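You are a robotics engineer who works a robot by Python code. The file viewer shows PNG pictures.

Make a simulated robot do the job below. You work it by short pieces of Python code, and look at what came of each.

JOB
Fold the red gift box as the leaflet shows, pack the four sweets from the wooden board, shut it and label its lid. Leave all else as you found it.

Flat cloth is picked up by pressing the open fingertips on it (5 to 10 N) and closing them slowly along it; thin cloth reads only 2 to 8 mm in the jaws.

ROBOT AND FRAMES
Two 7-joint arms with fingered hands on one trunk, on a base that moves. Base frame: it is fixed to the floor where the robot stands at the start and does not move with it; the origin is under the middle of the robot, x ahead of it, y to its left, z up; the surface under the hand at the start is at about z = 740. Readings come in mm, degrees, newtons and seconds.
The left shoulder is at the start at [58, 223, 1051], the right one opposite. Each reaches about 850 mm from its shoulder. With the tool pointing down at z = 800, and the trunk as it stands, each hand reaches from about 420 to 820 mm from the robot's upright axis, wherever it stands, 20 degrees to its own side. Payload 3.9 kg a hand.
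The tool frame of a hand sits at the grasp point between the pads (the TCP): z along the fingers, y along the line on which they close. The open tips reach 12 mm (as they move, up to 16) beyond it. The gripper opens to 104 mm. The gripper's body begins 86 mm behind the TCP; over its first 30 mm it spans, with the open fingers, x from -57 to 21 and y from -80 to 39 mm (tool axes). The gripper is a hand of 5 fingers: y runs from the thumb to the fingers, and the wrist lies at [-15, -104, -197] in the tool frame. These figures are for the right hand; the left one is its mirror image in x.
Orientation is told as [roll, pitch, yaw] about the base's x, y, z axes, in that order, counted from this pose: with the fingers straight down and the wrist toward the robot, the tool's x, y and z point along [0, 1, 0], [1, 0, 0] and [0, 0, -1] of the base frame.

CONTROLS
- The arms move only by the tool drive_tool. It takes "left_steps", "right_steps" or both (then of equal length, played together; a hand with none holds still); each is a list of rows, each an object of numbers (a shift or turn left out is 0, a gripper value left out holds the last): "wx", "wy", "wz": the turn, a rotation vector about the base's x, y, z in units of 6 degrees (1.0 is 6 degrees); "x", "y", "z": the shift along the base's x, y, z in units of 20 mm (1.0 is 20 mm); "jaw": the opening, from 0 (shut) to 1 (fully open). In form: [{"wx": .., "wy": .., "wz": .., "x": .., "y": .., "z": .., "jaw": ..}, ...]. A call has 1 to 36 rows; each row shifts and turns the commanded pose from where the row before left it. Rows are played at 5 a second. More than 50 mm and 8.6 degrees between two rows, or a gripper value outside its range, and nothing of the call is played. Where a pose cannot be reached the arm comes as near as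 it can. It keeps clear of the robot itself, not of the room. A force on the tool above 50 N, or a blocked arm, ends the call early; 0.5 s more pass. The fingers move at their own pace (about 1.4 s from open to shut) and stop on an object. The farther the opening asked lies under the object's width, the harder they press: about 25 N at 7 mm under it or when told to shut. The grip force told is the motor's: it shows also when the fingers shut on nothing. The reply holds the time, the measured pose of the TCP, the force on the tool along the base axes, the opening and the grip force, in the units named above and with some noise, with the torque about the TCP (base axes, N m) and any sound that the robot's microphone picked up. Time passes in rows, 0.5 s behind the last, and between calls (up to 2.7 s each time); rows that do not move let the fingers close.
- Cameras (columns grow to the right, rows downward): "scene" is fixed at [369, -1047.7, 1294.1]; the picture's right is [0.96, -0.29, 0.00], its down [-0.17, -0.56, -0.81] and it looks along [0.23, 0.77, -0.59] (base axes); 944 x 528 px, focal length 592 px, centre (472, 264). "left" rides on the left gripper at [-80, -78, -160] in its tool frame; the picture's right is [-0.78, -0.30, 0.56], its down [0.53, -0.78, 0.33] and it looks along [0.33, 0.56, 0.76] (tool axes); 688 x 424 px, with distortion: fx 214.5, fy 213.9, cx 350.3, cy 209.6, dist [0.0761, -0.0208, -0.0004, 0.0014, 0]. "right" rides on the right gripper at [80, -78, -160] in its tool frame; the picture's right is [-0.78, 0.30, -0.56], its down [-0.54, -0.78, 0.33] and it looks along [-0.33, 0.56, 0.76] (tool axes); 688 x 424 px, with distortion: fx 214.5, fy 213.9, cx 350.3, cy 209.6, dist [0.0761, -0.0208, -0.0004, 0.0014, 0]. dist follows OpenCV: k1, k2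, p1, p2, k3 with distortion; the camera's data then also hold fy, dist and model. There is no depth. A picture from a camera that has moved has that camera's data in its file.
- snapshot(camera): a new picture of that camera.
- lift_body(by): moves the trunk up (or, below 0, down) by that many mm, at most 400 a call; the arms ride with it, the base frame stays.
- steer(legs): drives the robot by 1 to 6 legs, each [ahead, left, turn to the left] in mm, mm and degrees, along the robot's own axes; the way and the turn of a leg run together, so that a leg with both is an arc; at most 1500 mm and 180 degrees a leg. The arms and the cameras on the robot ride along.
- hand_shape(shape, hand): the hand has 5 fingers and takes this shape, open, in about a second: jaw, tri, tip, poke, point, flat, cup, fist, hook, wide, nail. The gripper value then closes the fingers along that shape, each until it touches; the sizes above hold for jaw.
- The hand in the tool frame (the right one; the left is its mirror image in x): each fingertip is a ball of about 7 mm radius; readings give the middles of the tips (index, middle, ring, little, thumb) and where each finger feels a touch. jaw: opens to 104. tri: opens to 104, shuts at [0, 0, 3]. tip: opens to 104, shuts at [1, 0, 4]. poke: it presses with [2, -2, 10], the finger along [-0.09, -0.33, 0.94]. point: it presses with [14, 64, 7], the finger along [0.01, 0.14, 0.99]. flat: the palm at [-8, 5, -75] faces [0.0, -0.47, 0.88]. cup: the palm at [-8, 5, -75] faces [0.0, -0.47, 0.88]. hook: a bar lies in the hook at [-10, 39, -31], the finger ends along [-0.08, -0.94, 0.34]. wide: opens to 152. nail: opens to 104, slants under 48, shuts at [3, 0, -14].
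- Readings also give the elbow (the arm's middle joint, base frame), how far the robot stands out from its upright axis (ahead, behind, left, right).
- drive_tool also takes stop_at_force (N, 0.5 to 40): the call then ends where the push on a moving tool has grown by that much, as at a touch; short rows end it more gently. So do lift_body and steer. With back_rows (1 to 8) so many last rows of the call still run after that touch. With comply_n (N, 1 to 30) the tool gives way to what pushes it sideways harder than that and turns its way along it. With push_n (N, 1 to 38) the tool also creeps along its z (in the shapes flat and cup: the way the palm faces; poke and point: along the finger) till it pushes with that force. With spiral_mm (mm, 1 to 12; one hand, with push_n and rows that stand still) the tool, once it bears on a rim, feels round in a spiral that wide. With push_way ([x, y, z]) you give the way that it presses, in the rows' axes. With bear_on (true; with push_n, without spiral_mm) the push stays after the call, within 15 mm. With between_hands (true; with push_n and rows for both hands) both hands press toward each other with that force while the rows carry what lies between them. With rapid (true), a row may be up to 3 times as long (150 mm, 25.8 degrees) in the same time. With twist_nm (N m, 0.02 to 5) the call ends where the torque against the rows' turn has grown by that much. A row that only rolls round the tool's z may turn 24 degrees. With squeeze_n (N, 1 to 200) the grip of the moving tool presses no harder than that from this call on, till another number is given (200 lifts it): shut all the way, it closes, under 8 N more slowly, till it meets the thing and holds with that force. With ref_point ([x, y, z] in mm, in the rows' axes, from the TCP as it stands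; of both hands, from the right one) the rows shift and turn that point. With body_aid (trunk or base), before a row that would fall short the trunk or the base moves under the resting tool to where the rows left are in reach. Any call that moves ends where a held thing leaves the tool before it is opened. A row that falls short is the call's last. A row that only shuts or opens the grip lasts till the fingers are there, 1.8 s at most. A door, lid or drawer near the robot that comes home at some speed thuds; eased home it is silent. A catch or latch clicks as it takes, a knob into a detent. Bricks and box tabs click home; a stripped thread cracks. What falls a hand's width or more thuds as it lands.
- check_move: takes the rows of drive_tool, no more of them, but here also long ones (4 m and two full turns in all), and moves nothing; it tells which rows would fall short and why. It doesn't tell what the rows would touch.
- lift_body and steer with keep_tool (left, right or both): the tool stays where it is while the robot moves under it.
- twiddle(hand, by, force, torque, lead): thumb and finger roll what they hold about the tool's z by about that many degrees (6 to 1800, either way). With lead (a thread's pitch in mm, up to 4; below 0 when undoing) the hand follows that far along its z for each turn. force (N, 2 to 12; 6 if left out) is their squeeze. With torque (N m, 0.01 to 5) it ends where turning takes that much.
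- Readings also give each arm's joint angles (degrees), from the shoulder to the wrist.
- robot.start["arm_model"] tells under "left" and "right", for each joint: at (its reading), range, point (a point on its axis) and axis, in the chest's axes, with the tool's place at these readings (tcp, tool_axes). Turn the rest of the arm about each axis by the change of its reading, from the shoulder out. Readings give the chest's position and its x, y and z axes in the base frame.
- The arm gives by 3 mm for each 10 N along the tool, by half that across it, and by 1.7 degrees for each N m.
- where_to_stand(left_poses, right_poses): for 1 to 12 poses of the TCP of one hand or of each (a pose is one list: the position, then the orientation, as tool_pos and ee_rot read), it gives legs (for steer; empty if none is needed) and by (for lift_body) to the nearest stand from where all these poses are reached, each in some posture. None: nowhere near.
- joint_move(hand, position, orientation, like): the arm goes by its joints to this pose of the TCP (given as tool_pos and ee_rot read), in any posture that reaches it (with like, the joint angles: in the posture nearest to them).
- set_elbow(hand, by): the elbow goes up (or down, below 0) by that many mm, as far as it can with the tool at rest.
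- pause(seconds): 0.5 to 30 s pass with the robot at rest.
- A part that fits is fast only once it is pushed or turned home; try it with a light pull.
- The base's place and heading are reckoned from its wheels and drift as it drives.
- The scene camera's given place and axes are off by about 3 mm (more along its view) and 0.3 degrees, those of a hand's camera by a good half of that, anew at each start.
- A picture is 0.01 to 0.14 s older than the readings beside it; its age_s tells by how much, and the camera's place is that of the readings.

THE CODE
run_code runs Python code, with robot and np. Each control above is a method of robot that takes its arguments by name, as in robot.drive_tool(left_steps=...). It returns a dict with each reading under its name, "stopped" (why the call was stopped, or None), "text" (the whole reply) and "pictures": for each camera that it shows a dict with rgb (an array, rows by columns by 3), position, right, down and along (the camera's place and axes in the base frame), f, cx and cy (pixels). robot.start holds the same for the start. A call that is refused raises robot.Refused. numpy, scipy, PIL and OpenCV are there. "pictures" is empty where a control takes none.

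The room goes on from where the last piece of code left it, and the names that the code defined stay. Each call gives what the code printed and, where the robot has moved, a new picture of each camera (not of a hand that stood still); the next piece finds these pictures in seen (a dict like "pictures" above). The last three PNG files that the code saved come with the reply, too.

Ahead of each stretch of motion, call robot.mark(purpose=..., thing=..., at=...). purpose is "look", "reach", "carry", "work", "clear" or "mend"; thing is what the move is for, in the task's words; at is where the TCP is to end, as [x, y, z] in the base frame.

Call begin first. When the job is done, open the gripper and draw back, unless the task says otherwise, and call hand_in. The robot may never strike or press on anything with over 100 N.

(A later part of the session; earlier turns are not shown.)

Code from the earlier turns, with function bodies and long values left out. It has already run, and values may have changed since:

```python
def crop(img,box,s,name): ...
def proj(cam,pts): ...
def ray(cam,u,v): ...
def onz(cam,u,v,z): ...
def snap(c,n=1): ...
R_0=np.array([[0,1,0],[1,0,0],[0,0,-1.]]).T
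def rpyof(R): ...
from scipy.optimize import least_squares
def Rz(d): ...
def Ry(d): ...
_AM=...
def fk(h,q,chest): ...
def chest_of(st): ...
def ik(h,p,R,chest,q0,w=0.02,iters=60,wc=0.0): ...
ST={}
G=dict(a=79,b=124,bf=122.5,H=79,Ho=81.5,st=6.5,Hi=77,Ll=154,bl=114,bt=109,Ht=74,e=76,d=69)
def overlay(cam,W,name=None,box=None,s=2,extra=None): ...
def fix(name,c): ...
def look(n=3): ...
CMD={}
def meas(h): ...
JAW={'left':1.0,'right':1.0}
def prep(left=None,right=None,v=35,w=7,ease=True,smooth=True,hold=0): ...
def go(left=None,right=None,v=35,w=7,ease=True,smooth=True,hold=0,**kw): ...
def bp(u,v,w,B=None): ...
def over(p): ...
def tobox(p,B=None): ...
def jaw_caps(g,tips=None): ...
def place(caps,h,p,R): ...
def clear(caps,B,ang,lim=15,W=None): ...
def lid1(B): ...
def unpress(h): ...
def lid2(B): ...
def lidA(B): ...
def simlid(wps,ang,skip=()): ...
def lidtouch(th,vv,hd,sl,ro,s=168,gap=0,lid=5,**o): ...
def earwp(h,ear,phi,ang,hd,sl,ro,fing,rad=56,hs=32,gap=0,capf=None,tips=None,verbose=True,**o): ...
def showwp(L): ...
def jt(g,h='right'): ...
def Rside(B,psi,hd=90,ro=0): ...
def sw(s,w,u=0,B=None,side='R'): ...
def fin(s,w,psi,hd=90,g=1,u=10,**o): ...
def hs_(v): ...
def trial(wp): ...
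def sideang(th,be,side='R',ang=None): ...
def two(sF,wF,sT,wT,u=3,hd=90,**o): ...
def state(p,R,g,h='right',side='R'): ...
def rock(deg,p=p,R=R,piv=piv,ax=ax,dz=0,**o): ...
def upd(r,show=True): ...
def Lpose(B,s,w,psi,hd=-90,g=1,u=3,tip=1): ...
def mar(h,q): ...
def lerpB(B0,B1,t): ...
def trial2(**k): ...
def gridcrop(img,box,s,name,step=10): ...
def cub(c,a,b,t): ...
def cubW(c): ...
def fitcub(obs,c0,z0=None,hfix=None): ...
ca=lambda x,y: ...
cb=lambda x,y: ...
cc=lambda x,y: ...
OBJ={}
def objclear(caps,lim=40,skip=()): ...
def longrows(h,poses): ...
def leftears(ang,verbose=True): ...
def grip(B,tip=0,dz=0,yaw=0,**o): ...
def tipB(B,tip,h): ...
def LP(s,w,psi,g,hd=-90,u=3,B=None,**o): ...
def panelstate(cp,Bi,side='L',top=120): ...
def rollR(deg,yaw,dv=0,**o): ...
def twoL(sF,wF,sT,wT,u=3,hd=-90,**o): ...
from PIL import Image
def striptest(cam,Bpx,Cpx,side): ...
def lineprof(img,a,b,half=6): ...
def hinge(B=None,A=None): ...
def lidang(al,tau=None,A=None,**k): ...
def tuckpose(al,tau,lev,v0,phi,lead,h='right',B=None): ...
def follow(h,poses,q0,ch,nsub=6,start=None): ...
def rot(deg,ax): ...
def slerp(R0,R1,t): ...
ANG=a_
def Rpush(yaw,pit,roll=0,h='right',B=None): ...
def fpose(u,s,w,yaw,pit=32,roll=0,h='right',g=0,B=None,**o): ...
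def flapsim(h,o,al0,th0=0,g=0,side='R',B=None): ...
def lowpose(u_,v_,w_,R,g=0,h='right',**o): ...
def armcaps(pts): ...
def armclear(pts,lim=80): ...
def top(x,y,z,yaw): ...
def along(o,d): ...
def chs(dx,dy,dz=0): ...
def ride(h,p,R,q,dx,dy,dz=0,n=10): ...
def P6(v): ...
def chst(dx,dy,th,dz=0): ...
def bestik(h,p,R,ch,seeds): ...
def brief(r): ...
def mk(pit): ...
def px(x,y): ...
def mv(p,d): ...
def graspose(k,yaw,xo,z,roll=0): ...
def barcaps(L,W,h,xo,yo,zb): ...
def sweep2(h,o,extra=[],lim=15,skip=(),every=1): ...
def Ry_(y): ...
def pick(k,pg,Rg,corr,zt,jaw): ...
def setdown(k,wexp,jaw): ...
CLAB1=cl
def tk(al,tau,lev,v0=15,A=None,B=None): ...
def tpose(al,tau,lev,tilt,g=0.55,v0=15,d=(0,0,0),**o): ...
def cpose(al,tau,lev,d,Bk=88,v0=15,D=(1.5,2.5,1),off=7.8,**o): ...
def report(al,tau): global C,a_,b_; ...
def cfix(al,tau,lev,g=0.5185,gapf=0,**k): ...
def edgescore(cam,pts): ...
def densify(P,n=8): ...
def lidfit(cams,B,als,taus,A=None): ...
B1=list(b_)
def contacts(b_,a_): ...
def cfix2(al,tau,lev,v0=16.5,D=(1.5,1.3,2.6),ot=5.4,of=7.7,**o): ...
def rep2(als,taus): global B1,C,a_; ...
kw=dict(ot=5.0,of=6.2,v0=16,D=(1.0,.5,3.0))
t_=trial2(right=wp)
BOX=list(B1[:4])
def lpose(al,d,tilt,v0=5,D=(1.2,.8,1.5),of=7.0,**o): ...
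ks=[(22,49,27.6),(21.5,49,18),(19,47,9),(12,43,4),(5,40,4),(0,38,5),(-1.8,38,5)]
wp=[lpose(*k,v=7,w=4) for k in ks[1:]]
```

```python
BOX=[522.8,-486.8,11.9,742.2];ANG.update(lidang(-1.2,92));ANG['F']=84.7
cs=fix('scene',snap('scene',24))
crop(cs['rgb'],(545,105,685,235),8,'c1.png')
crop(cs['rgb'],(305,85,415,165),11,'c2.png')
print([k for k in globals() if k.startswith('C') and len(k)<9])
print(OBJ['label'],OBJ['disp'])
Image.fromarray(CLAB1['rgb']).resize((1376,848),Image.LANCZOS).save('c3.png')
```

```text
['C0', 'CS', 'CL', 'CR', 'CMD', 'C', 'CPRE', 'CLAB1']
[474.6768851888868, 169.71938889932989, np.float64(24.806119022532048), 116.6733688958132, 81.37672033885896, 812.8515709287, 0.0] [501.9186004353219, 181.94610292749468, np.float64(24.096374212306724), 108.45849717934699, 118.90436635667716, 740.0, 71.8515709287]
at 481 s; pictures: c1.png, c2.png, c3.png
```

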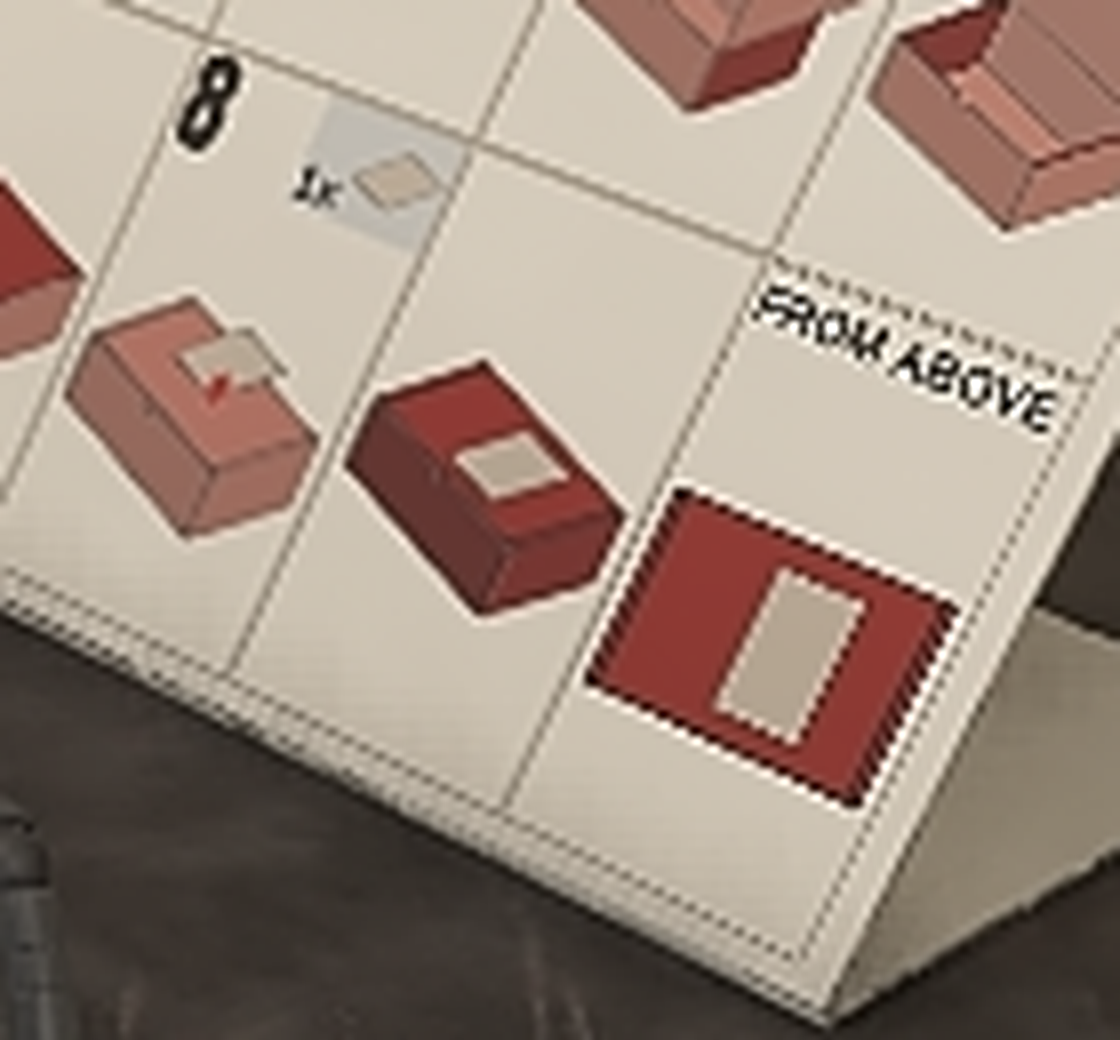

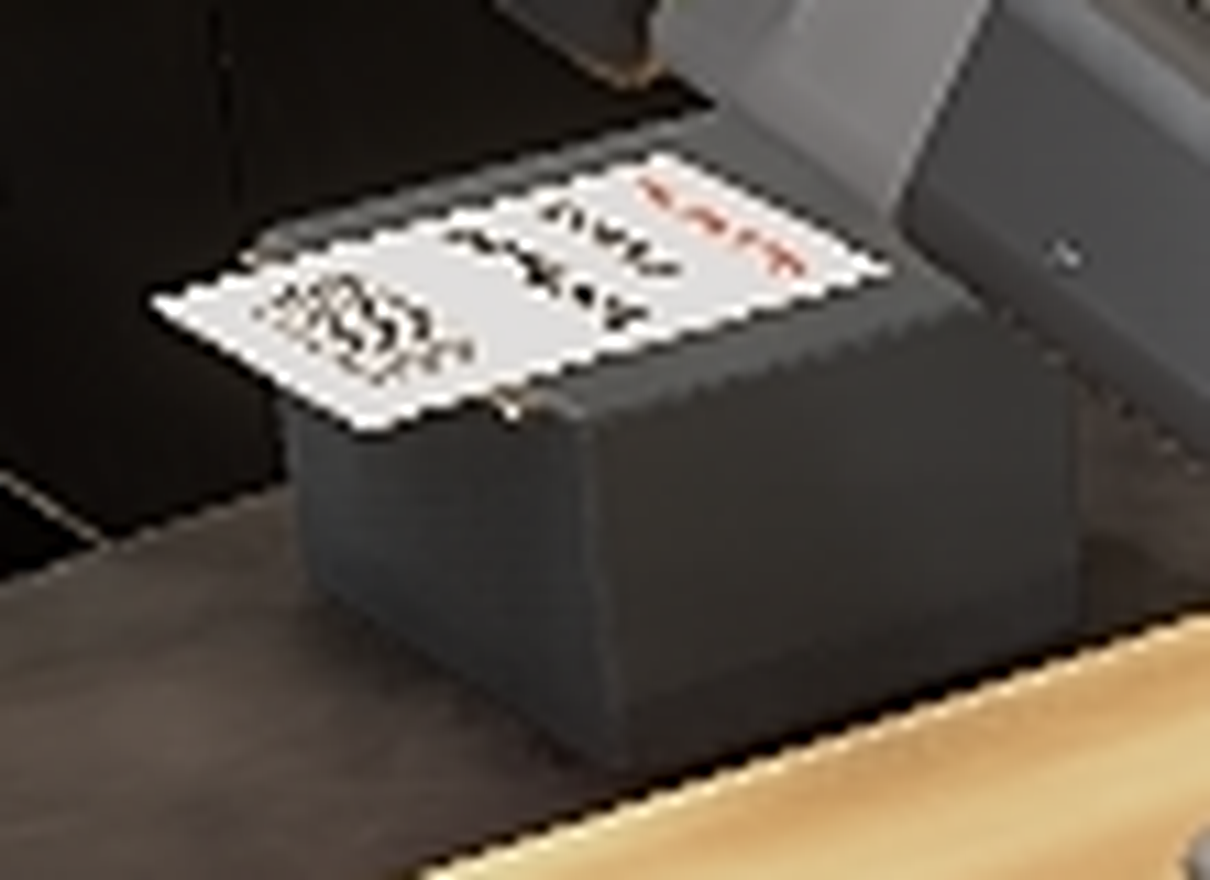

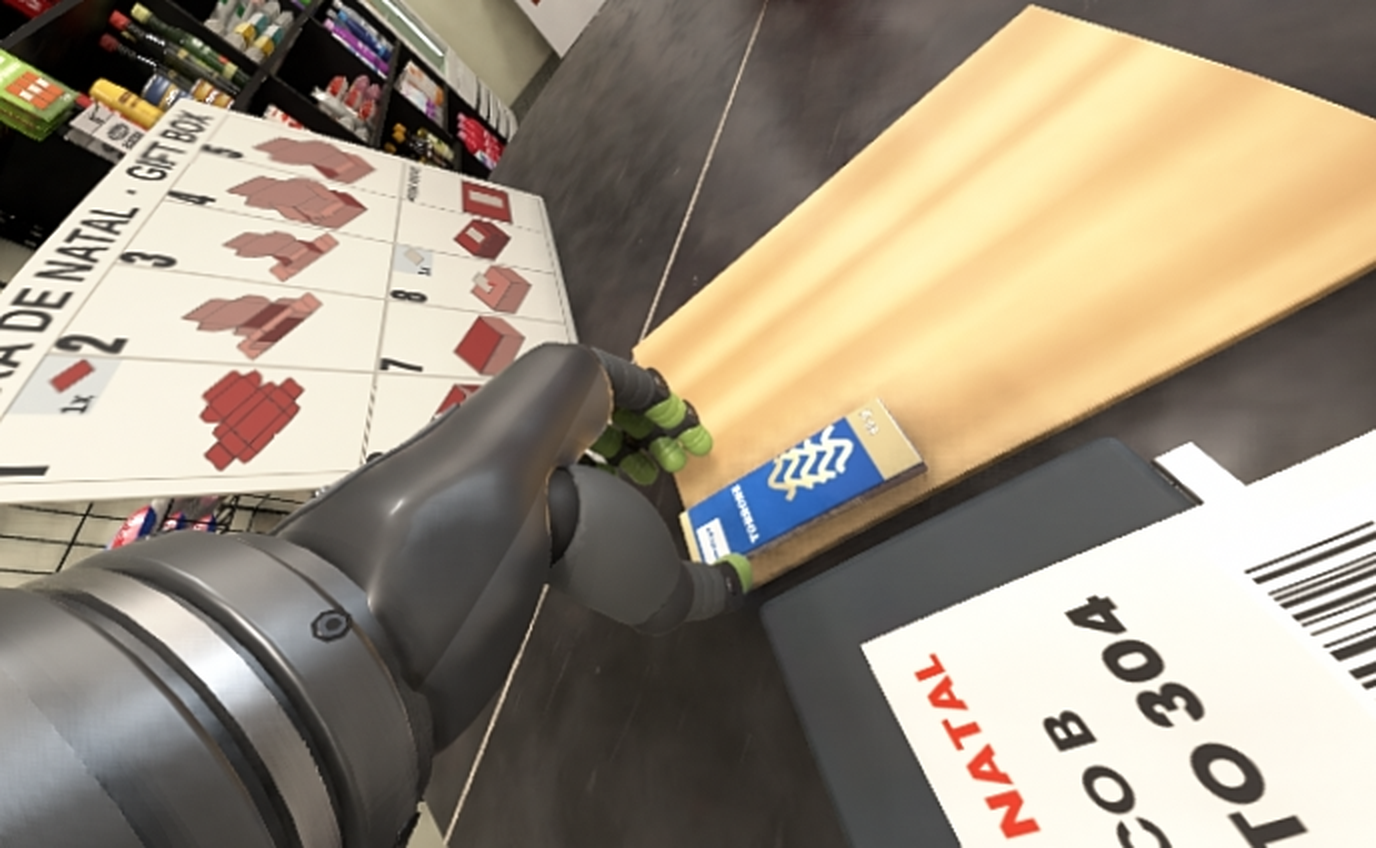

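```python
for k in('passas','goiabada','chocolate','torrone'): OBJ.pop(k,None)
LB=OBJ['label']
def lp(a,b,z=0,L=None):
    L=L or LB;return np.array([L[0],L[1],L[5]])+Rz(L[2])@np.array([a,b,z])
def Rhand(head,pit,roll=0): return Rz(head)@Ry(-(90-pit))@R_0@Rz(roll)
ch=chest_of(ST);rng=np.random.default_rng(0);lo,hi=_AM['left']['rg'].T
def multi(p,R,n=14):
    out=[]
    for i in range(n):
        q,ep,er,pts=ik('left',p,R,ch,rng.uniform(lo+10,hi-10),iters=90)
        if ep+er<1.5: out.append((q,pts))
    return out
for phi in(0,-15,-30,-45,-55):
  for nm,p,head,pit in(('pick',lp(-46,15),LB[2]+phi,15),('put',bp(-44,-5,100),BOX[2]+phi,30)):
    sol=multi(p,Rhand(head,pit));s=''
    for sg in(-1,1):
        ss=[x for x in sol if x[0][5]*sg>0]
        if ss:
            q,pts=max(ss,key=lambda x:np.minimum(x[0]-lo,hi-x[0]).min());s+=' | '+str(q.round().astype(int).tolist())+' elb '+str(pts[3].round().astype(int).tolist())+str(armclear(pts,40))
    print(phi,nm,len(sol),s)
```

```text
0 pick 7  | [65, -4, 129, 116, 71, -98, -102] elb [348, -175, 850]{'table': (-25, 'fore')} | [-29, 12, 36, 116, 57, 27, -29] elb [-70, 13, 790]{'table': (-24, 'fore')}
0 put 7  | [45, -12, -72, 84, -69, -101, 74] elb [258, -235, 792]{'table': (-4, 'upper')} | [28, -20, -55, 84, 90, 82, -110] elb [168, -256, 764]{'table': (-32, 'upper')}
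-15 pick 8  | [47, -3, 114, 110, 80, -95, -88] elb [279, -153, 779]{'table': (-23, 'fore')} | [-32, 17, 42, 110, 23, 28, 16] elb [-73, 42, 808]{'table': (-16, 'fore')}
-15 put 10  | [35, -5, -65, 98, -71, -80, 69] elb [225, -188, 757]{'table': (-39, 'upper')} | [58, 1, -87, 98, 130, 102, -99] elb [328, -179, 828]{'table': (32, 'upper')}
-30 pick 9  | [134, 143, -144, 100, -144, -47, -161] elb [-57, 137, 890]{'table': (13, 'fore')} | [-31, 21, 47, 100, -3, 41, 49] elb [-55, 62, 810]{'table': (13, 'fore')}
-30 put 9  | [33, 4, -62, 107, -62, -64, 68] elb [231, -135, 750]{'table': (-45, 'upper')} | [17, -8, -46, 107, 109, 44, -123] elb [130, -180, 729]{'table': (-55, 'upper')}
-45 pick 9  | [22, 11, 92, 89, 101, -97, -78] elb [175, -44, 736]{'table': (-55, 'upper')} | [5, 13, 77, 89, -62, 80, 96] elb [93, -16, 732]{'table': (1, 'fore')}
-45 put 9  | [30, 11, -54, 112, -50, -44, 63] elb [222, -94, 745]{'table': (-50, 'upper')} | [26, 8, -50, 112, 130, 40, -122] elb [202, -104, 737]{'table': (-55, 'upper')}
-55 pick 11  | [1, 21, 71, 80, 127, -85, -86] elb [84, 31, 750]{'table': (22, 'fore')} | [69, 95, -132, 80, 73, 101, 18] elb [151, 214, 1042]{}
-55 put 4  | [44, 23, -66, 113, -44, -42, 77] elb [292, -42, 794]{'table': (-1, 'upper')} | [76, 26, -102, 113, 137, 65, -74] elb [390, -48, 919]{}
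at 481 s; pictures: none, as the robot has not moved
```

```python
def minclear(pts):
    o=armclear(pts,150);return min([v[0] for v in o.values()]+[150])
for phi in(-15,-30,-40,-50,-60):
  for nm,p,head,pit in(('pick',lp(-46,15),LB[2]+phi,18),('pick',lp(-46,15),LB[2]+phi,30),('put',bp(-44,-5,100),BOX[2]+phi,30),('put',bp(-44,-5,110),BOX[2]+phi,42)):
    sol=multi(p,Rhand(head,pit),40);s=''
    for sg in(-1,1):
        ss=[x for x in sol if x[0][5]*sg>0 and np.minimum(x[0]-lo,hi-x[0]).min()>5 and x[0][2]<20]
        if ss:
            q,pts=max(ss,key=lambda x:min(minclear(x[1]),40)+min(np.minimum(x[0]-lo,hi-x[0]).min(),25));s+=' | '+str(q.round().astype(int).tolist())+' elb '+str(pts[3].round().astype(int).tolist())+' clr %d'%minclear(pts)
    print(phi,nm,pit,len(sol),s)
```

```text
-15 pick 18 27  | [61, 99, -125, 112, -75, -98, 160] elb [135, 217, 1059] clr -6 | [15, 97, -85, 112, 110, 105, -18] elb [169, 210, 1067] clr -6
-15 pick 30 31  | [121, 141, -141, 119, -94, -33, 152] elb [-73, 154, 943] clr 37 | [40, 106, -104, 119, 111, 86, -20] elb [129, 212, 1106] clr 37
-15 put 30 20  | [64, 1, -93, 98, -44, -107, 86] elb [348, -184, 853] clr 57 | [58, 1, -87, 98, 129, 102, -99] elb [327, -179, 827] clr 32
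-15 put 42 23  | [52, -2, -73, 102, -45, -99, 69] elb [305, -190, 809] clr 13 | [114, -15, -128, 102, -148, 108, -42] elb [371, -274, 1110] clr 120
-30 pick 18 29  | [51, 100, -118, 102, 93, 95, -6] elb [137, 216, 1068] clr 20
-30 pick 30 29  | [62, 110, -119, 109, 89, 73, -5] elb [85, 215, 1099] clr 53
-30 put 30 22  | [71, 10, -99, 107, -38, -96, 94] elb [378, -135, 885] clr 64 | [62, 11, -91, 107, 135, 90, -93] elb [355, -125, 849] clr 53
-30 put 42 22  | [80, 10, -99, 112, -17, -99, 94] elb [400, -142, 933] clr 96 | [66, 10, -85, 112, 152, 93, -100] elb [366, -132, 865] clr 69
-40 pick 18 34  | [57, 100, -122, 95, 83, 94, 4] elb [134, 216, 1065] clr 36
-40 pick 30 32  | [120, 135, -135, 101, -152, -40, -144] elb [-48, 173, 958] clr 65 | [17, 106, -88, 101, 88, 88, 5] elb [160, 205, 1117] clr 65
-40 put 30 16  | [86, 13, -115, 111, -30, -93, 110] elb [411, -127, 963] clr 64 | [70, 17, -98, 111, 139, 83, -85] elb [379, -94, 884] clr 64
-40 put 42 19  | [64, 17, -82, 116, -26, -79, 78] elb [364, -94, 862] clr 63 | [75, 17, -93, 116, 159, 84, -91] elb [393, -98, 912] clr 93
-50 pick 18 32  | [50, 97, -115, 86, 77, 97, 13] elb [148, 215, 1059] clr 49
-50 pick 30 31  | [90, 114, -132, 93, -128, -65, -155] elb [45, 216, 1053] clr 76 | [66, 108, -120, 93, 65, 75, 18] elb [94, 217, 1085] clr 76
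-50 put 30 14  | [89, 19, -117, 113, -35, -81, 115] elb [414, -94, 977] clr 62 | [48, 22, -73, 113, 133, 53, -99] elb [309, -52, 806] clr 11
-50 put 42 21  | [89, 22, -107, 117, -17, -74, 103] elb [415, -78, 985] clr 83 | [59, 22, -76, 117, 158, 63, -108] elb [350, -60, 848] clr 51
-60 pick 18 34  | [37, 94, -102, 76, -109, -102, -158] elb [163, 212, 1048] clr 58 | [68, 95, -130, 77, 67, 99, 23] elb [149, 215, 1044] clr 58
-60 pick 30 36  | [66, 104, -119, 83, -124, -81, -153] elb [111, 218, 1074] clr 83 | [64, 104, -118, 83, 57, 82, 27] elb [113, 218, 1075] clr 83
-60 put 30 19  | [42, 24, -62, 113, -41, -33, 75] elb [286, -33, 792] clr -4 | [80, 28, -106, 113, 135, 60, -68] elb [397, -40, 940] clr 51
-60 put 42 19  | [96, 25, -114, 117, -21, -60, 111] elb [417, -57, 1020] clr 75
at 481 s; pictures: none, as the robot has not moved
```

```python
PHI=-40;P0=18
Rpick=Rhand(LB[2]+PHI,P0);hd=Rz(LB[2]+PHI)@np.array([1,0,0.])
Ppick=lp(-46,8)
Ppre=Ppick-55*hd+np.array([0,0,62]);Rpre=Rhand(LB[2]+PHI-3,P0+8)
q0=np.array(ST['left_joint angles']);p0,R0_=meas('left')
qpre,ep,er,pts=ik('left',Ppre,Rpre,ch,[57,100,-122,95,83,94,4]);print(Ppre.round(),qpre.round(),ep,er,pts[3].round())
def hp(R):
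    z=R[:,2];y=R[:,1];f=z[:2]+y[:2]*1.0;return np.degrees(np.arctan2(f[1],f[0])).round(),np.degrees(np.arcsin(-z[2])).round(),np.degrees(np.arcsin(R[2,0])).round()
for t in np.linspace(0,1,9):
    p,R,pts,_=fk('left',q0+(qpre-q0)*t,ch);print(round(t,2),p.round(),hp(R),pts[3].round(),objclear(place(jaw_caps(0),'left',p,R),60))
print(OBJ['board'])
```

```text
[376. 172. 875.] [  52.  119. -114.  105.   72.   83.   13.] 0.014522289715801617 0.00493217292431627 [  63.  203. 1146.]
0.0 [ 611. -442.  804.] (np.float64(-88.0), np.float64(52.0), np.float64(-9.0)) [ 419.  -64. 1028.] {}
0.12 [ 599. -360.  771.] (np.float64(-84.0), np.float64(45.0), np.float64(-14.0)) [ 400.    2. 1001.] {'board': (50, 'wrist')}
0.25 [ 579. -277.  749.] (np.float64(-78.0), np.float64(39.0), np.float64(-18.0)) [366.  64. 984.] {'board': (-15, 'wrist')}
0.38 [ 554. -194.  739.] (np.float64(-69.0), np.float64(34.0), np.float64(-20.0)) [320. 119. 979.] {'board': (-45, 'wrist'), 'disp': (33, 'wrist')}
0.5 [ 525. -112.  740.] (np.float64(-59.0), np.float64(30.0), np.float64(-20.0)) [267. 164. 988.] {'board': (-37, 'flange'), 'disp': (-22, 'wrist'), 'label': (7, 'wrist')}
0.62 [491. -32. 754.] (np.float64(-49.0), np.float64(28.0), np.float64(-19.0)) [ 211.  196. 1010.] {'board': (-14, 'Tb'), 'disp': (12, 'palm'), 'label': (13, 'wrist')}
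0.75 [455.  44. 781.] (np.float64(-38.0), np.float64(28.0), np.float64(-15.0)) [ 155.  214. 1046.] {'board': (12, 'T'), 'disp': (-3, 'Lp'), 'label': (-11, 'palm')}
0.88 [416. 114. 821.] (np.float64(-27.0), np.float64(27.0), np.float64(-8.0)) [ 105.  216. 1093.] {'disp': (18, 'L'), 'label': (3, 'R')}
1.0 [377. 172. 875.] (np.float64(-18.0), np.float64(26.0), np.float64(0.0)) [  63.  203. 1146.] {'label': (53, 'T')}
[535.3917679887446, -1.0196862667062758, np.float64(23.95068799464417), 298.0084377996917, 200.9910129657679, 740.0, 12.0]
at 481 s; pictures: none, as the robot has not moved
```

```python
print(CMD['left'][0].round(1),hp(CMD['left'][1]))
wpL=[(np.array([630,-420,850.]),Rhand(-84,52,-4),dict(v=30)),(np.array([603,-295,915.]),Rhand(-77,48,0),dict(v=42)),(np.array([535,-110,950.]),Rhand(-58,41,0),dict(v=44,jaw=.3)),(np.array([445,65,940.]),Rhand(-36,33,0),dict(v=44,jaw=.8)),(Ppre+[0,0,5],Rpre,dict(v=32,jaw=1.0))]
print(trial2(left=wpL))
for q,wv,pts in follow('left',[(w_[0],w_[1]) for w_ in wpL],q0,ch): print(q.round().astype(int),round(wv,1),pts[3].round(),armclear(pts))
GMIN=0;sweep2('left',prep(left=wpL),lim=40)
```

```text
[ 611.6 -444.5  802.3] (np.float64(-88.0), np.float64(52.0), np.float64(-9.0))
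20 rows: every row is in reach
[  99   33 -109   68    7   32   82] 0.0 [ 409.  -16. 1035.] {}
[ 102   57 -103   88   -2   32   87] 0.0 [ 343.  105. 1050.] {}
[ 95  95 -94 111   4  29  80] 0.0 [ 162.  212. 1046.] {}
[  97  126 -106  115   23   39   57] 0.0 [ -15.  201. 1050.] {}
[ 101  137 -123  106   37   53   35] 0.0 [ -74.  173. 1033.] {}
0 [96, 23, 59] {'Bk': (0, 'I'), 'eBL': (31, 'Tb'), 'lid': (1, 'I'), 'dL': (26, 'Tb'), 'oL': (30, 'Tb'), 'sL': (29, 'Tb'), 'iL': (29, 'Tb')}
1 [103, 29, 74] {'Bk': (7, 'I'), 'eBL': (34, 'Tb'), 'lid': (7, 'I'), 'dL': (30, 'Tb'), 'oL': (33, 'Tb'), 'sL': (32, 'Tb'), 'iL': (32, 'Tb')}
2 [112, 42, 96] {'Bk': (24, 'T'), 'eBL': (39, 'Tb'), 'lid': (24, 'T'), 'dL': (37, 'Tb'), 'oL': (38, 'Tb'), 'sL': (38, 'Tb'), 'iL': (38, 'Tb')}
3 [118, 67, 117] {'Bk': (38, 'T'), 'lid': (38, 'T')}
at 481 s; pictures: scene
```

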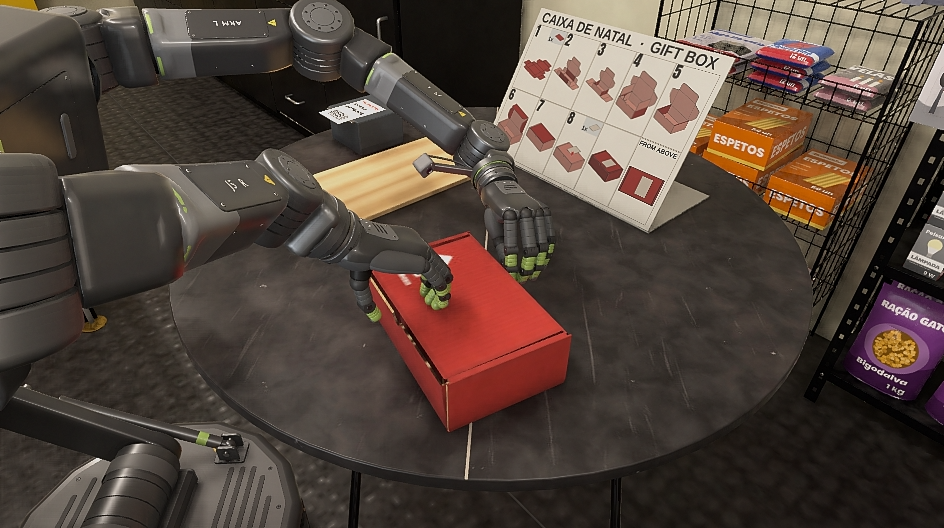

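```python
robot.mark(purpose='reach',thing='label',at=[float(x) for x in wpL[-1][0]])
r=go(left=wpL)
if not r['stopped']:
    r=upd(robot.hand_shape(shape='tri',hand='left'));print(ST['left_fingertips'],ST['left_elbow'])
C=look(6)
im=overlay(C['left'],{**{'l':cubW(LB)['t']},**cubW(OBJ['disp'])},'c1.png',box=(0,0,688,424),s=2)
im=overlay(C['scene'],{**{'l':cubW(LB)['t']},**cubW(OBJ['disp'])},'c2.png')
```

```text
t 486.6 stopped: None
  left [376.9, 174.5, 880.0] [0.5, -64.1, -18.7] F [0.6, -0.5, 0.9] M [0.01, -0.03, -0.01] gap 100.9 0.0 q [121, 147, -120, 106, 7, 45, 61]
  right [449.1, -485.2, 826.4] [0.5, -5.6, 12.2] F [1.1, 0.8, 4.1] M [-0.01, -0.15, 0.04] gap 54.2 0.0 q [121, 35, -122, 121, 48, -48, 83]
  > right_touch: [-, [-10.5, 33.4, 11.6], -, -, -]
   left rows 20 off [0.4 2.4 0.1] 0.2
t 487.5 stopped: None
  left [377.0, 174.4, 880.1] [0.5, -64.2, -18.7] F [-0.1, 0.0, -0.1] M [-0.01, -0.02, -0.04] gap 102.9 0.1 q [121, 147, -120, 106, 7, 45, 60]
  right [449.2, -485.3, 826.8] [0.5, -5.6, 12.2] F [0.2, 1.2, 3.4] M [-0.02, -0.15, 0.01] gap 54.0 0.1 q [121, 35, -122, 121, 48, -48, 83]
  > right_touch: [-, [-10.3, 33.7, 11.9], -, -, -]
[[-9.5, 57.8, 3.1], [8.6, 59.6, 3.8], [25.3, -6.7, -51.1], [36.1, -8.2, -56.9], [-0.4, -58.9, 2.7]] [-94.3, 136.6, 943.2]
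c1.png box (0, 0, 688, 424) scale 2
c2.png box (293, 70, 429, 182) scale 9.821
at 488 s; pictures: scene, left, c1.png, c2.png
```

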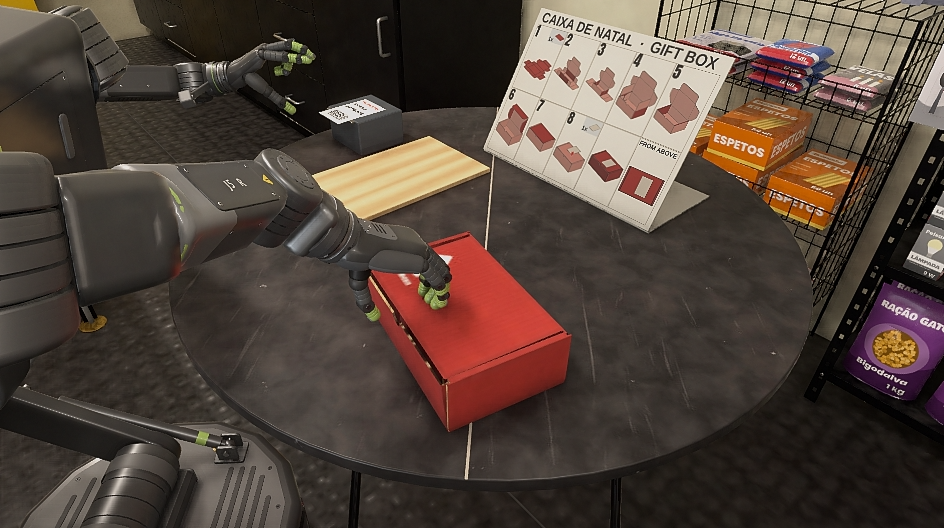

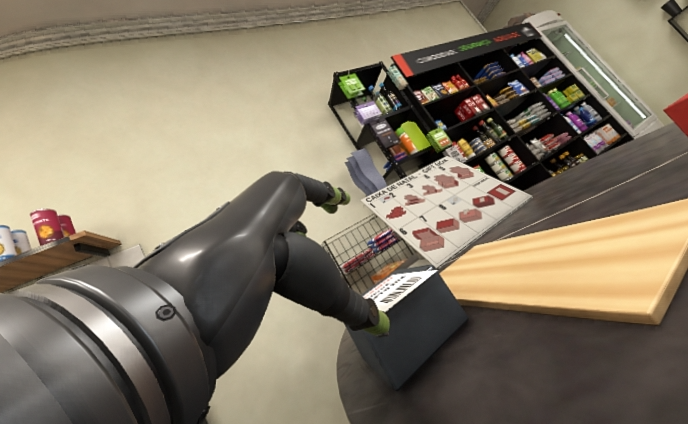

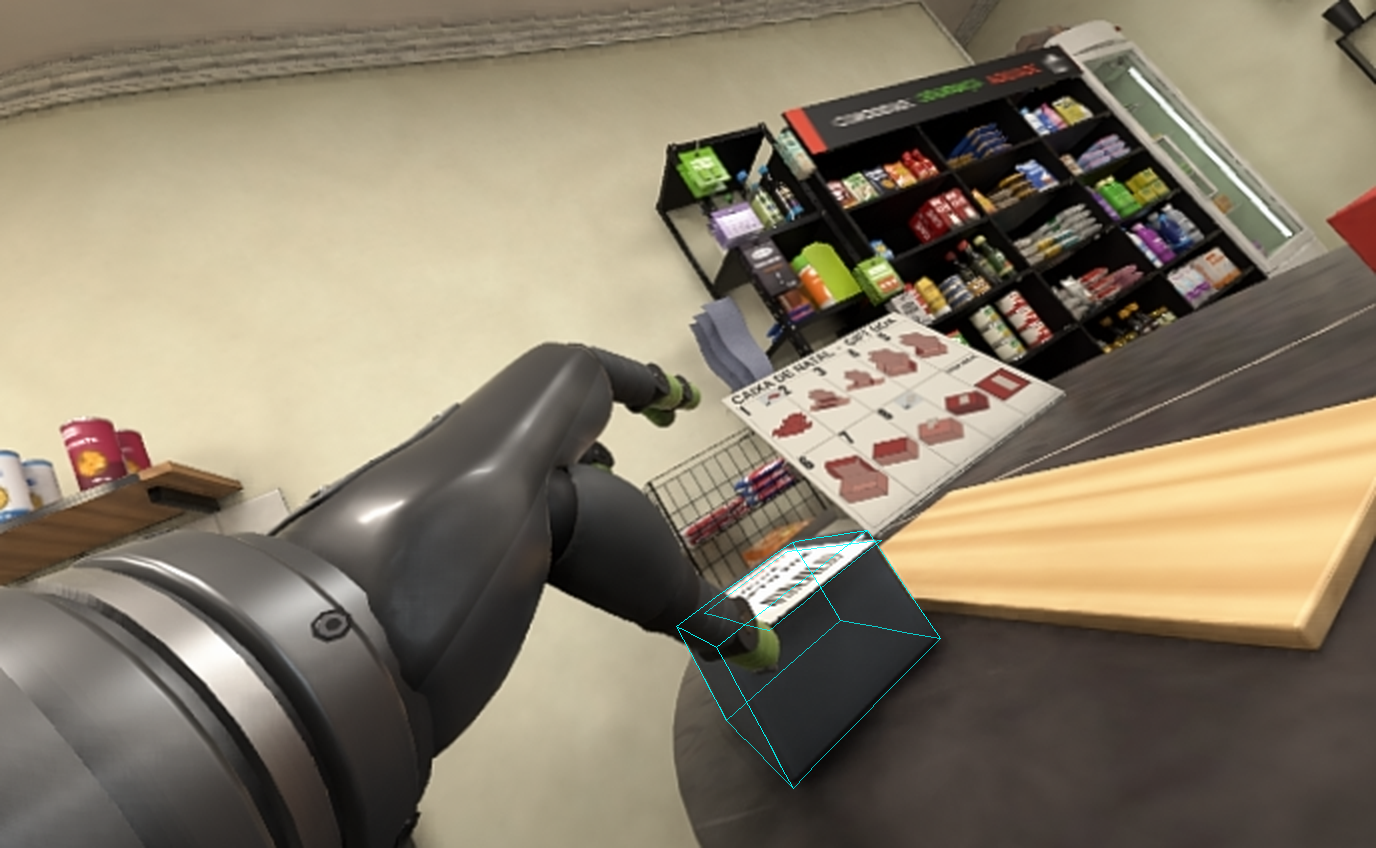

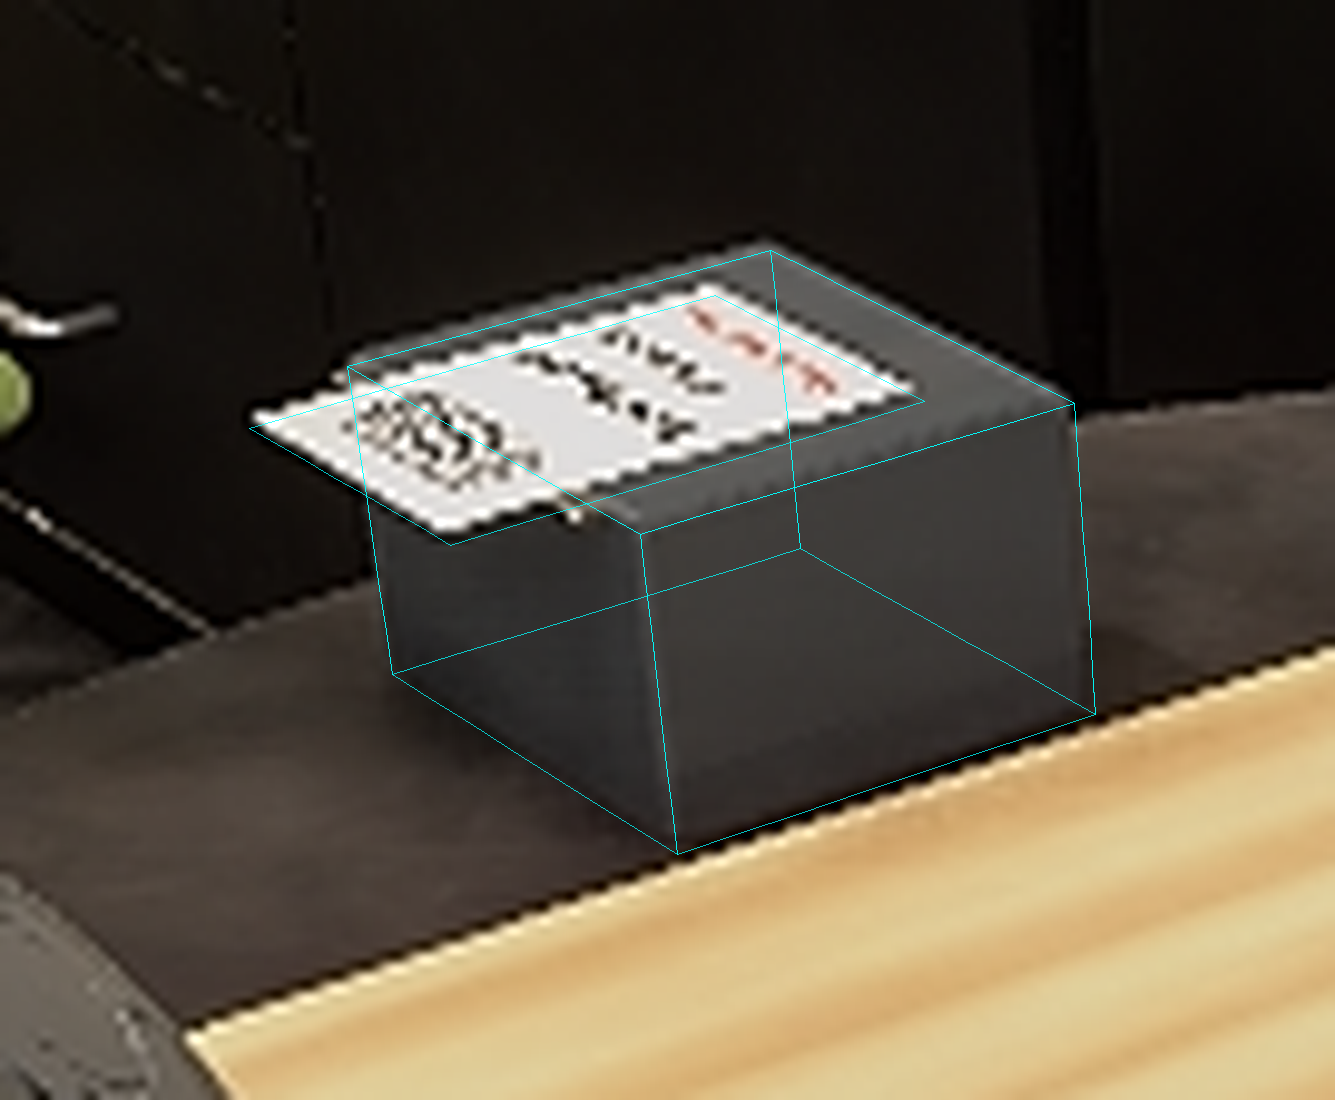

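```python
C['left']=fix('left',snap('left',12));C['scene']=fix('scene',snap('scene',16))
def whitemask(cam): return cam['rgb'].astype(float).min(2)
def labcorn(x):
    R=Rz(x[3])@Ry(x[6]);return np.array([np.array(x[:3])+R@np.array([a*x[4]/2,b*x[5]/2,0]) for a,b in((-1,-1),(1,-1),(1,1),(-1,1))])
x0=[LB[0],LB[1],814,LB[2],116,80,0]
overlay(C['left'],{'l':labcorn(x0)},'c1.png',box=(345,250,455,330),s=12)
gridcrop(C['left']['rgb'],(345,250,455,330),12,'c2.png',step=5)
overlay(CLAB1,{'l':labcorn(x0)},'c3.png',box=(400,190,688,424),s=4)
```

```text
c1.png box (345, 250, 455, 330) scale 12
c3.png box (400, 190, 688, 424) scale 4
at 488 s; pictures: c1.png, c2.png, c3.png
```

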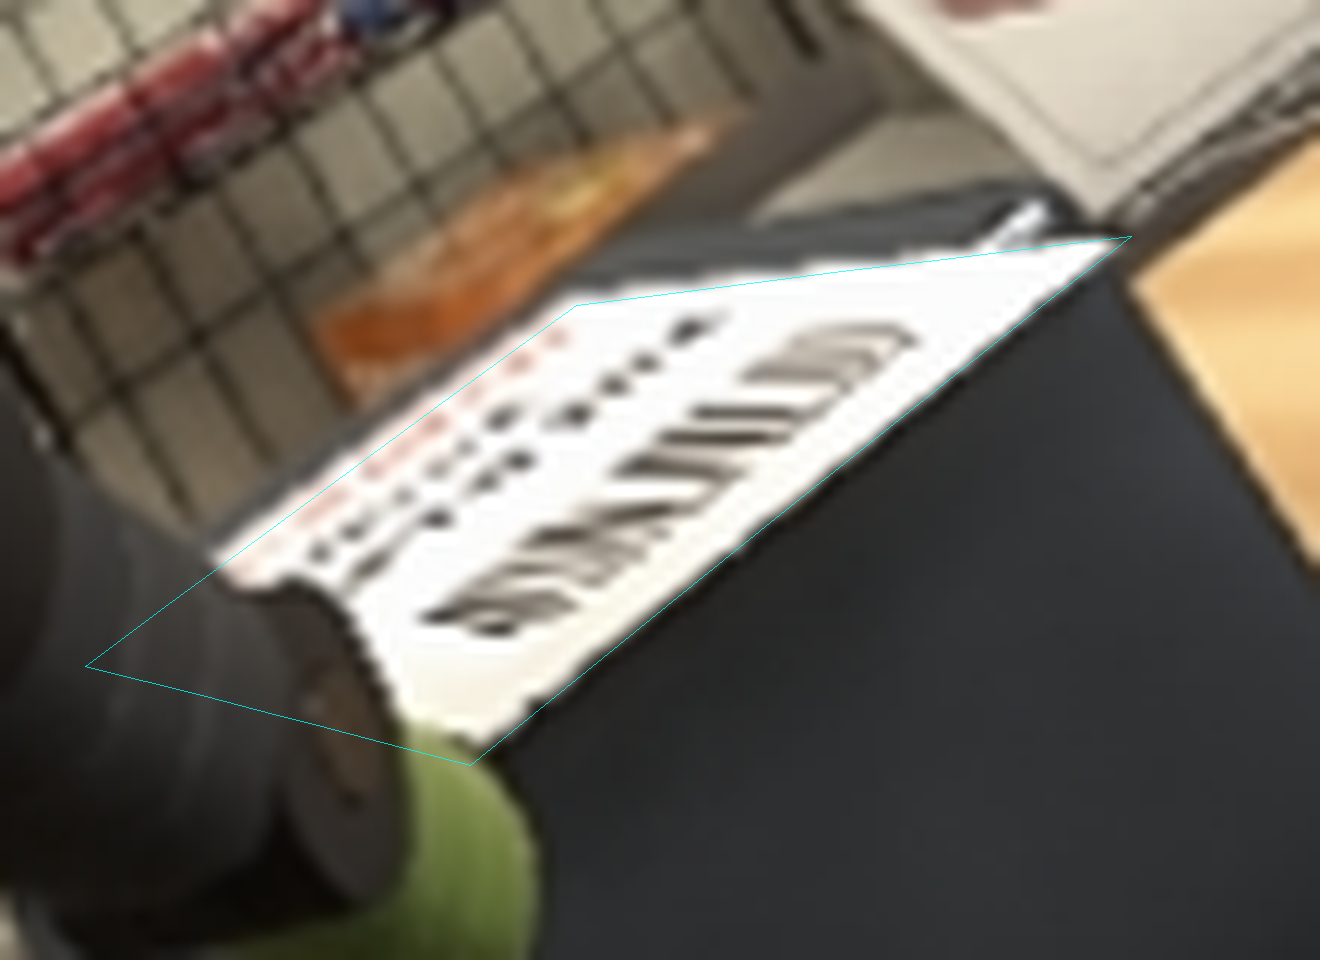

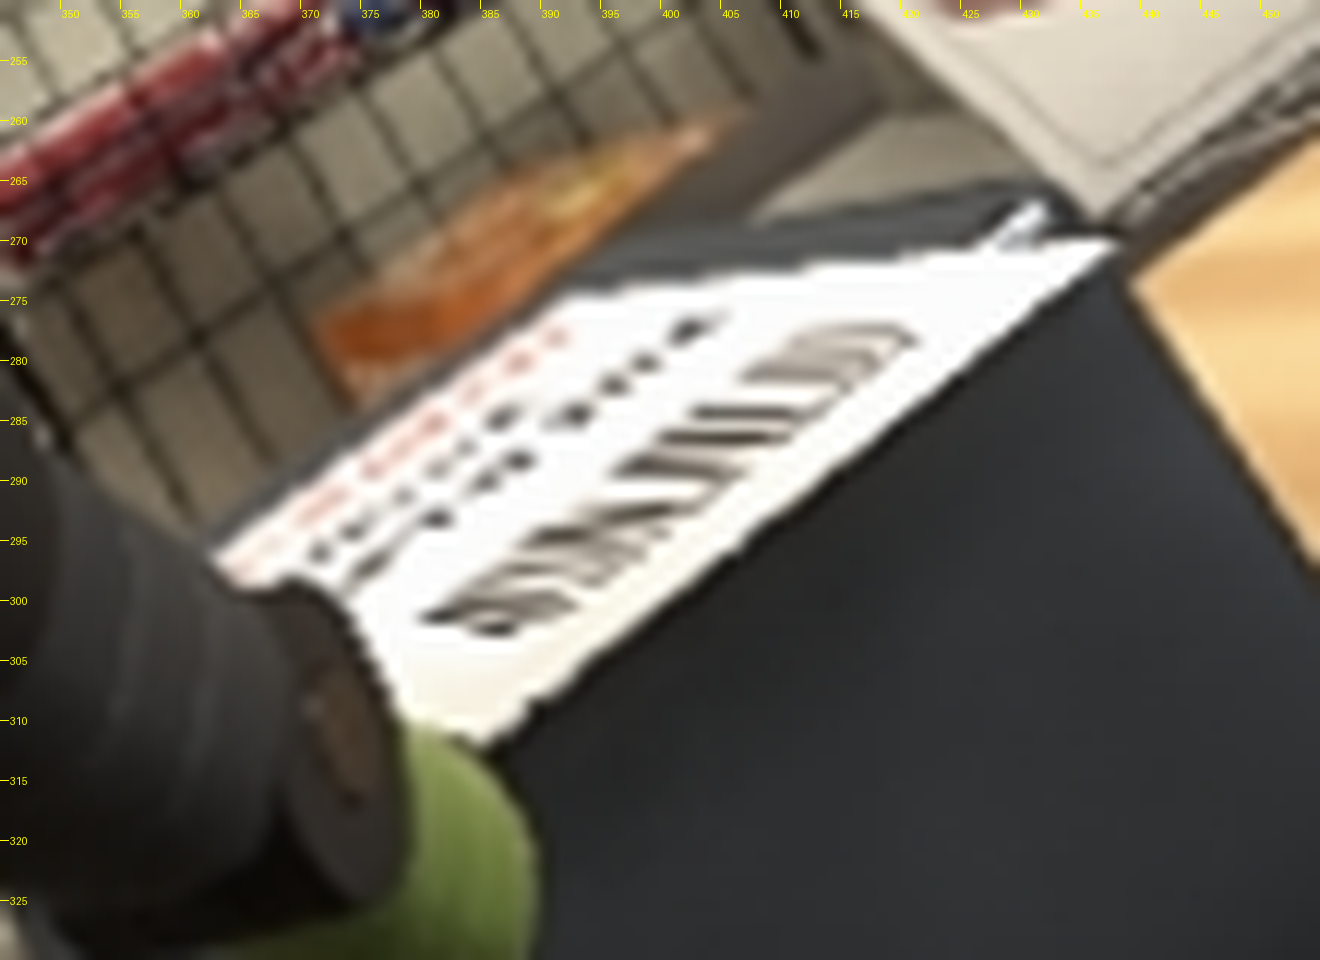

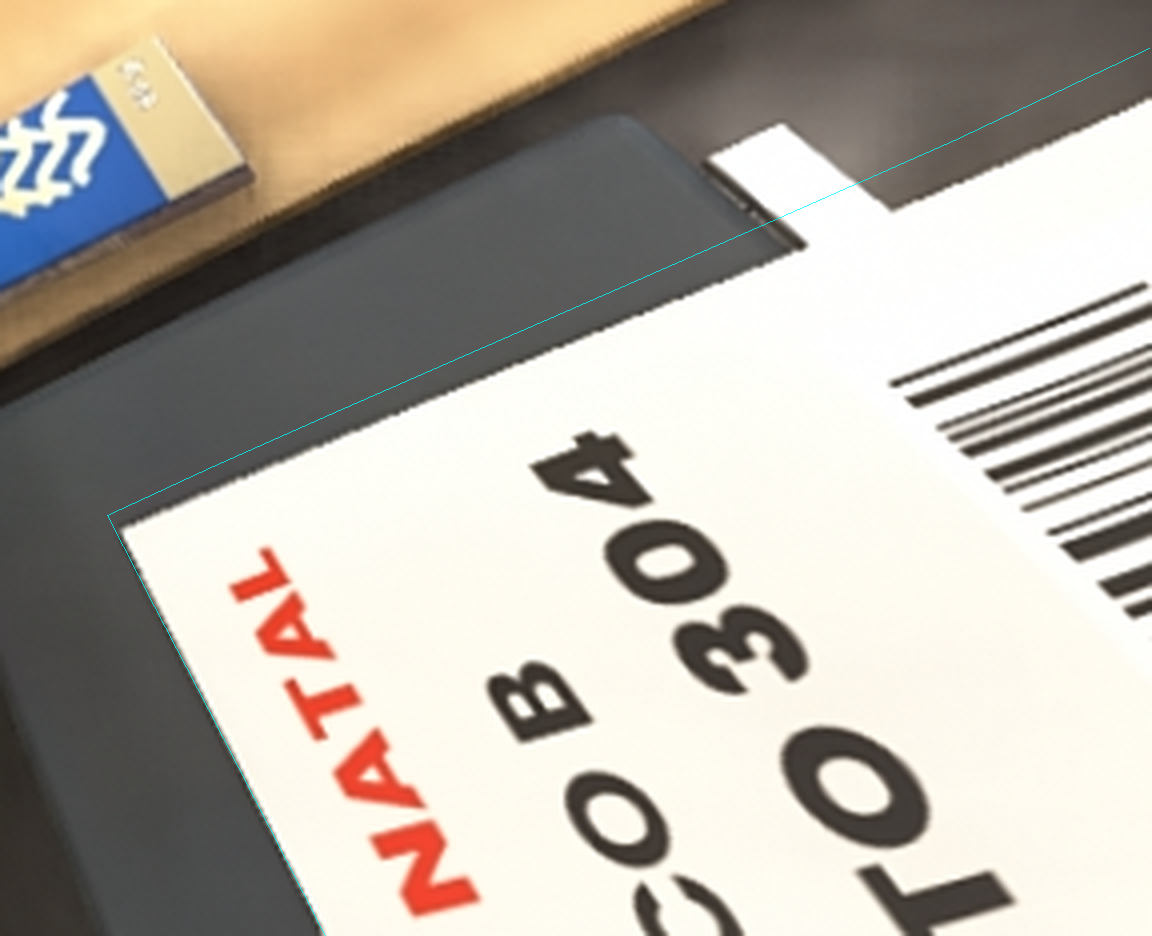

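```python
def dline(cam,A,B_,uv):
    # distance (mm-ish, as angle*range) of the viewing ray from the 3D line AB
    o,d=np.array(cam['position']),ray(cam,*uv);d=np.array(d[1] if isinstance(d,tuple) else d);n=np.cross(d,B_-A);n/=np.linalg.norm(n);return (A-o)@n
cl=C['left'];csn=C['scene']
Lx=lambda x,y:(345+x/12,250+y/12);Sx=lambda x,y:(293+x/9.821,70+y/9.821);Kx=lambda x,y:(400+x/4,190+y/4)
obsC=[(cl,0,Lx(1125,238),1),(cl,1,Lx(566,294),1),(csn,0,Sx(445,537),1),(csn,1,Sx(921,391),1),(csn,2,Sx(710,283),1),(csn,3,Sx(245,414),1),(CLAB1,1,Kx(119,529),.4)]
obsE=[(cl,3,0,Lx(505,730),1),(cl,3,0,Lx(800,500),1),(cl,1,2,Lx(225,552),1),(CLAB1,0,1,Kx(805,247),1),(CLAB1,0,1,Kx(1150,98),1),(CLAB1,1,2,Kx(322,930),1)]
def res(x):
    Q=labcorn(x);r=[(proj(c,Q[k])-uv)*w for c,k,uv,w in obsC]+[[dline(c,Q[i],Q[j],uv)*w] for c,i,j,uv,w in obsE]+[[x[6]/.3]]
    return np.concatenate(r)
s=least_squares(res,x0);XL=s.x;print(XL.round(2),np.round(s.fun,1))
Q=labcorn(XL);print(Q.round(1))
for uv in((783,124),(893,209),(706,161)):
    P_=onz(CLAB1,*Kx(*uv),XL[2]-1);print((Rz(XL[3]).T@(P_-XL[:3])).round(1))
```

```text
[473.07 171.68 814.81  24.08 116.99  80.09  -0.11] [-0.8  0.7 -0.1  1.  -1.1 -0.5 -0.7 -0.1  0.1  0.2 -0.4  0.3 -0.3 -0.3 -0.1 -0.4 -0.1  0.7  0.8  0.1 -0.4]
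[[436.  111.3 814.7]
 [542.8 159.  814.9]
 [510.1 232.1 814.9]
 [403.3 184.4 814.7]]
[-31.8 -51.   -1. ]
[-32.  -39.5  -1. ]
[-24.1 -50.8  -1. ]
at 488 s; pictures: none, as the robot has not moved
```

```python
OBJ['label']=LB=[XL[0],XL[1],XL[3],XL[4],XL[5],XL[2],0.0];OBJ['disp'][6]=73.5
Rpick=Rhand(LB[2]+PHI,P0);hd=Rz(LB[2]+PHI)@np.array([1,0,0.])
# thumb ball centre 7 mm under the label when shut
Ppick=lp(-47.5,8,-6.6)-Rpick@np.array([0,-7.2,3])
SAG=np.array([-.4,-2.0,0.3])
print(Ppick.round(1))
JAW['left']=1.0
wpL=[(Ppick+SAG-38*hd+[0,0,14],Rhand(LB[2]+PHI-1,P0+2),dict(v=14,jaw=.42)),(Ppick+SAG-18*hd+[0,0,1],Rpick,dict(v=11,jaw=.3)),(Ppick+SAG,Rpick,dict(v=8))]
print(trial2(left=wpL))
q0=np.array(ST['left_joint angles']);ch=chest_of(ST)
for q,wv,pts in follow('left',[(w_[0],w_[1]) for w_ in wpL],q0,ch): print(q.round().astype(int),round(wv,1),pts[3].round(),armclear(pts))
def tri_caps(g):
    to=np.array([[9,59,3],[-8.6,59.6,3.8],[-25.3,-6.7,-51],[-36,-8,-57],[0,-59,2.7]]);ts=to.copy();ts[[0,1,4],1]=[7,7,-7.2]
    return jaw_caps(g,ts+(to-ts)*g)
def sweep3(o,lim=25,g0=None,skip=()):
    rows,P_,RR=o['left'];g=JAW['left'] if g0 is None else g0
    for i in range(len(P_)):
        if i: g=rows[i-1].get('jaw',g)
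        caps=place(tri_caps(g),'left',P_[i],RR[i].as_matrix());c={**clear(caps,BOX,ANG,lim),**objclear(caps,lim,skip)}
        if c: print(i,P_[i].round().astype(int).tolist(),round(g,2),c)
sweep3(prep(left=wpL),30)
```

```text
[425.8 159.8 816. ]
10 rows: every row is in reach
[ 117  137 -137   99   34   56   31] 0.1 [-62. 169. 962.] {'table': (78, 'fore')}
[ 121  133 -143   97   39   58   25] 0.1 [-40. 178. 953.] {'table': (50, 'fore')}
[ 124  132 -144   96   39   56   25] 0.1 [-30. 179. 943.] {'table': (35, 'fore')}
3 [384, 170, 849] 0.64 {'label': (25, 'T')}
4 [388, 169, 838] 0.5 {'label': (20, 'T')}
5 [393, 167, 829] 0.4 {'label': (16, 'T')}
6 [400, 165, 823] 0.35 {'label': (14, 'T')}
7 [408, 163, 818] 0.3 {'disp': (28, 'M'), 'label': (12, 'T')}
8 [415, 161, 817] 0.3 {'table': (26, 'flange'), 'disp': (23, 'M'), 'label': (12, 'T')}
9 [421, 159, 817] 0.3 {'table': (24, 'flange'), 'disp': (19, 'M'), 'label': (12, 'T')}
10 [425, 158, 816] 0.3 {'table': (22, 'flange'), 'disp': (18, 'M'), 'label': (12, 'T')}
at 488 s; pictures: scene
```

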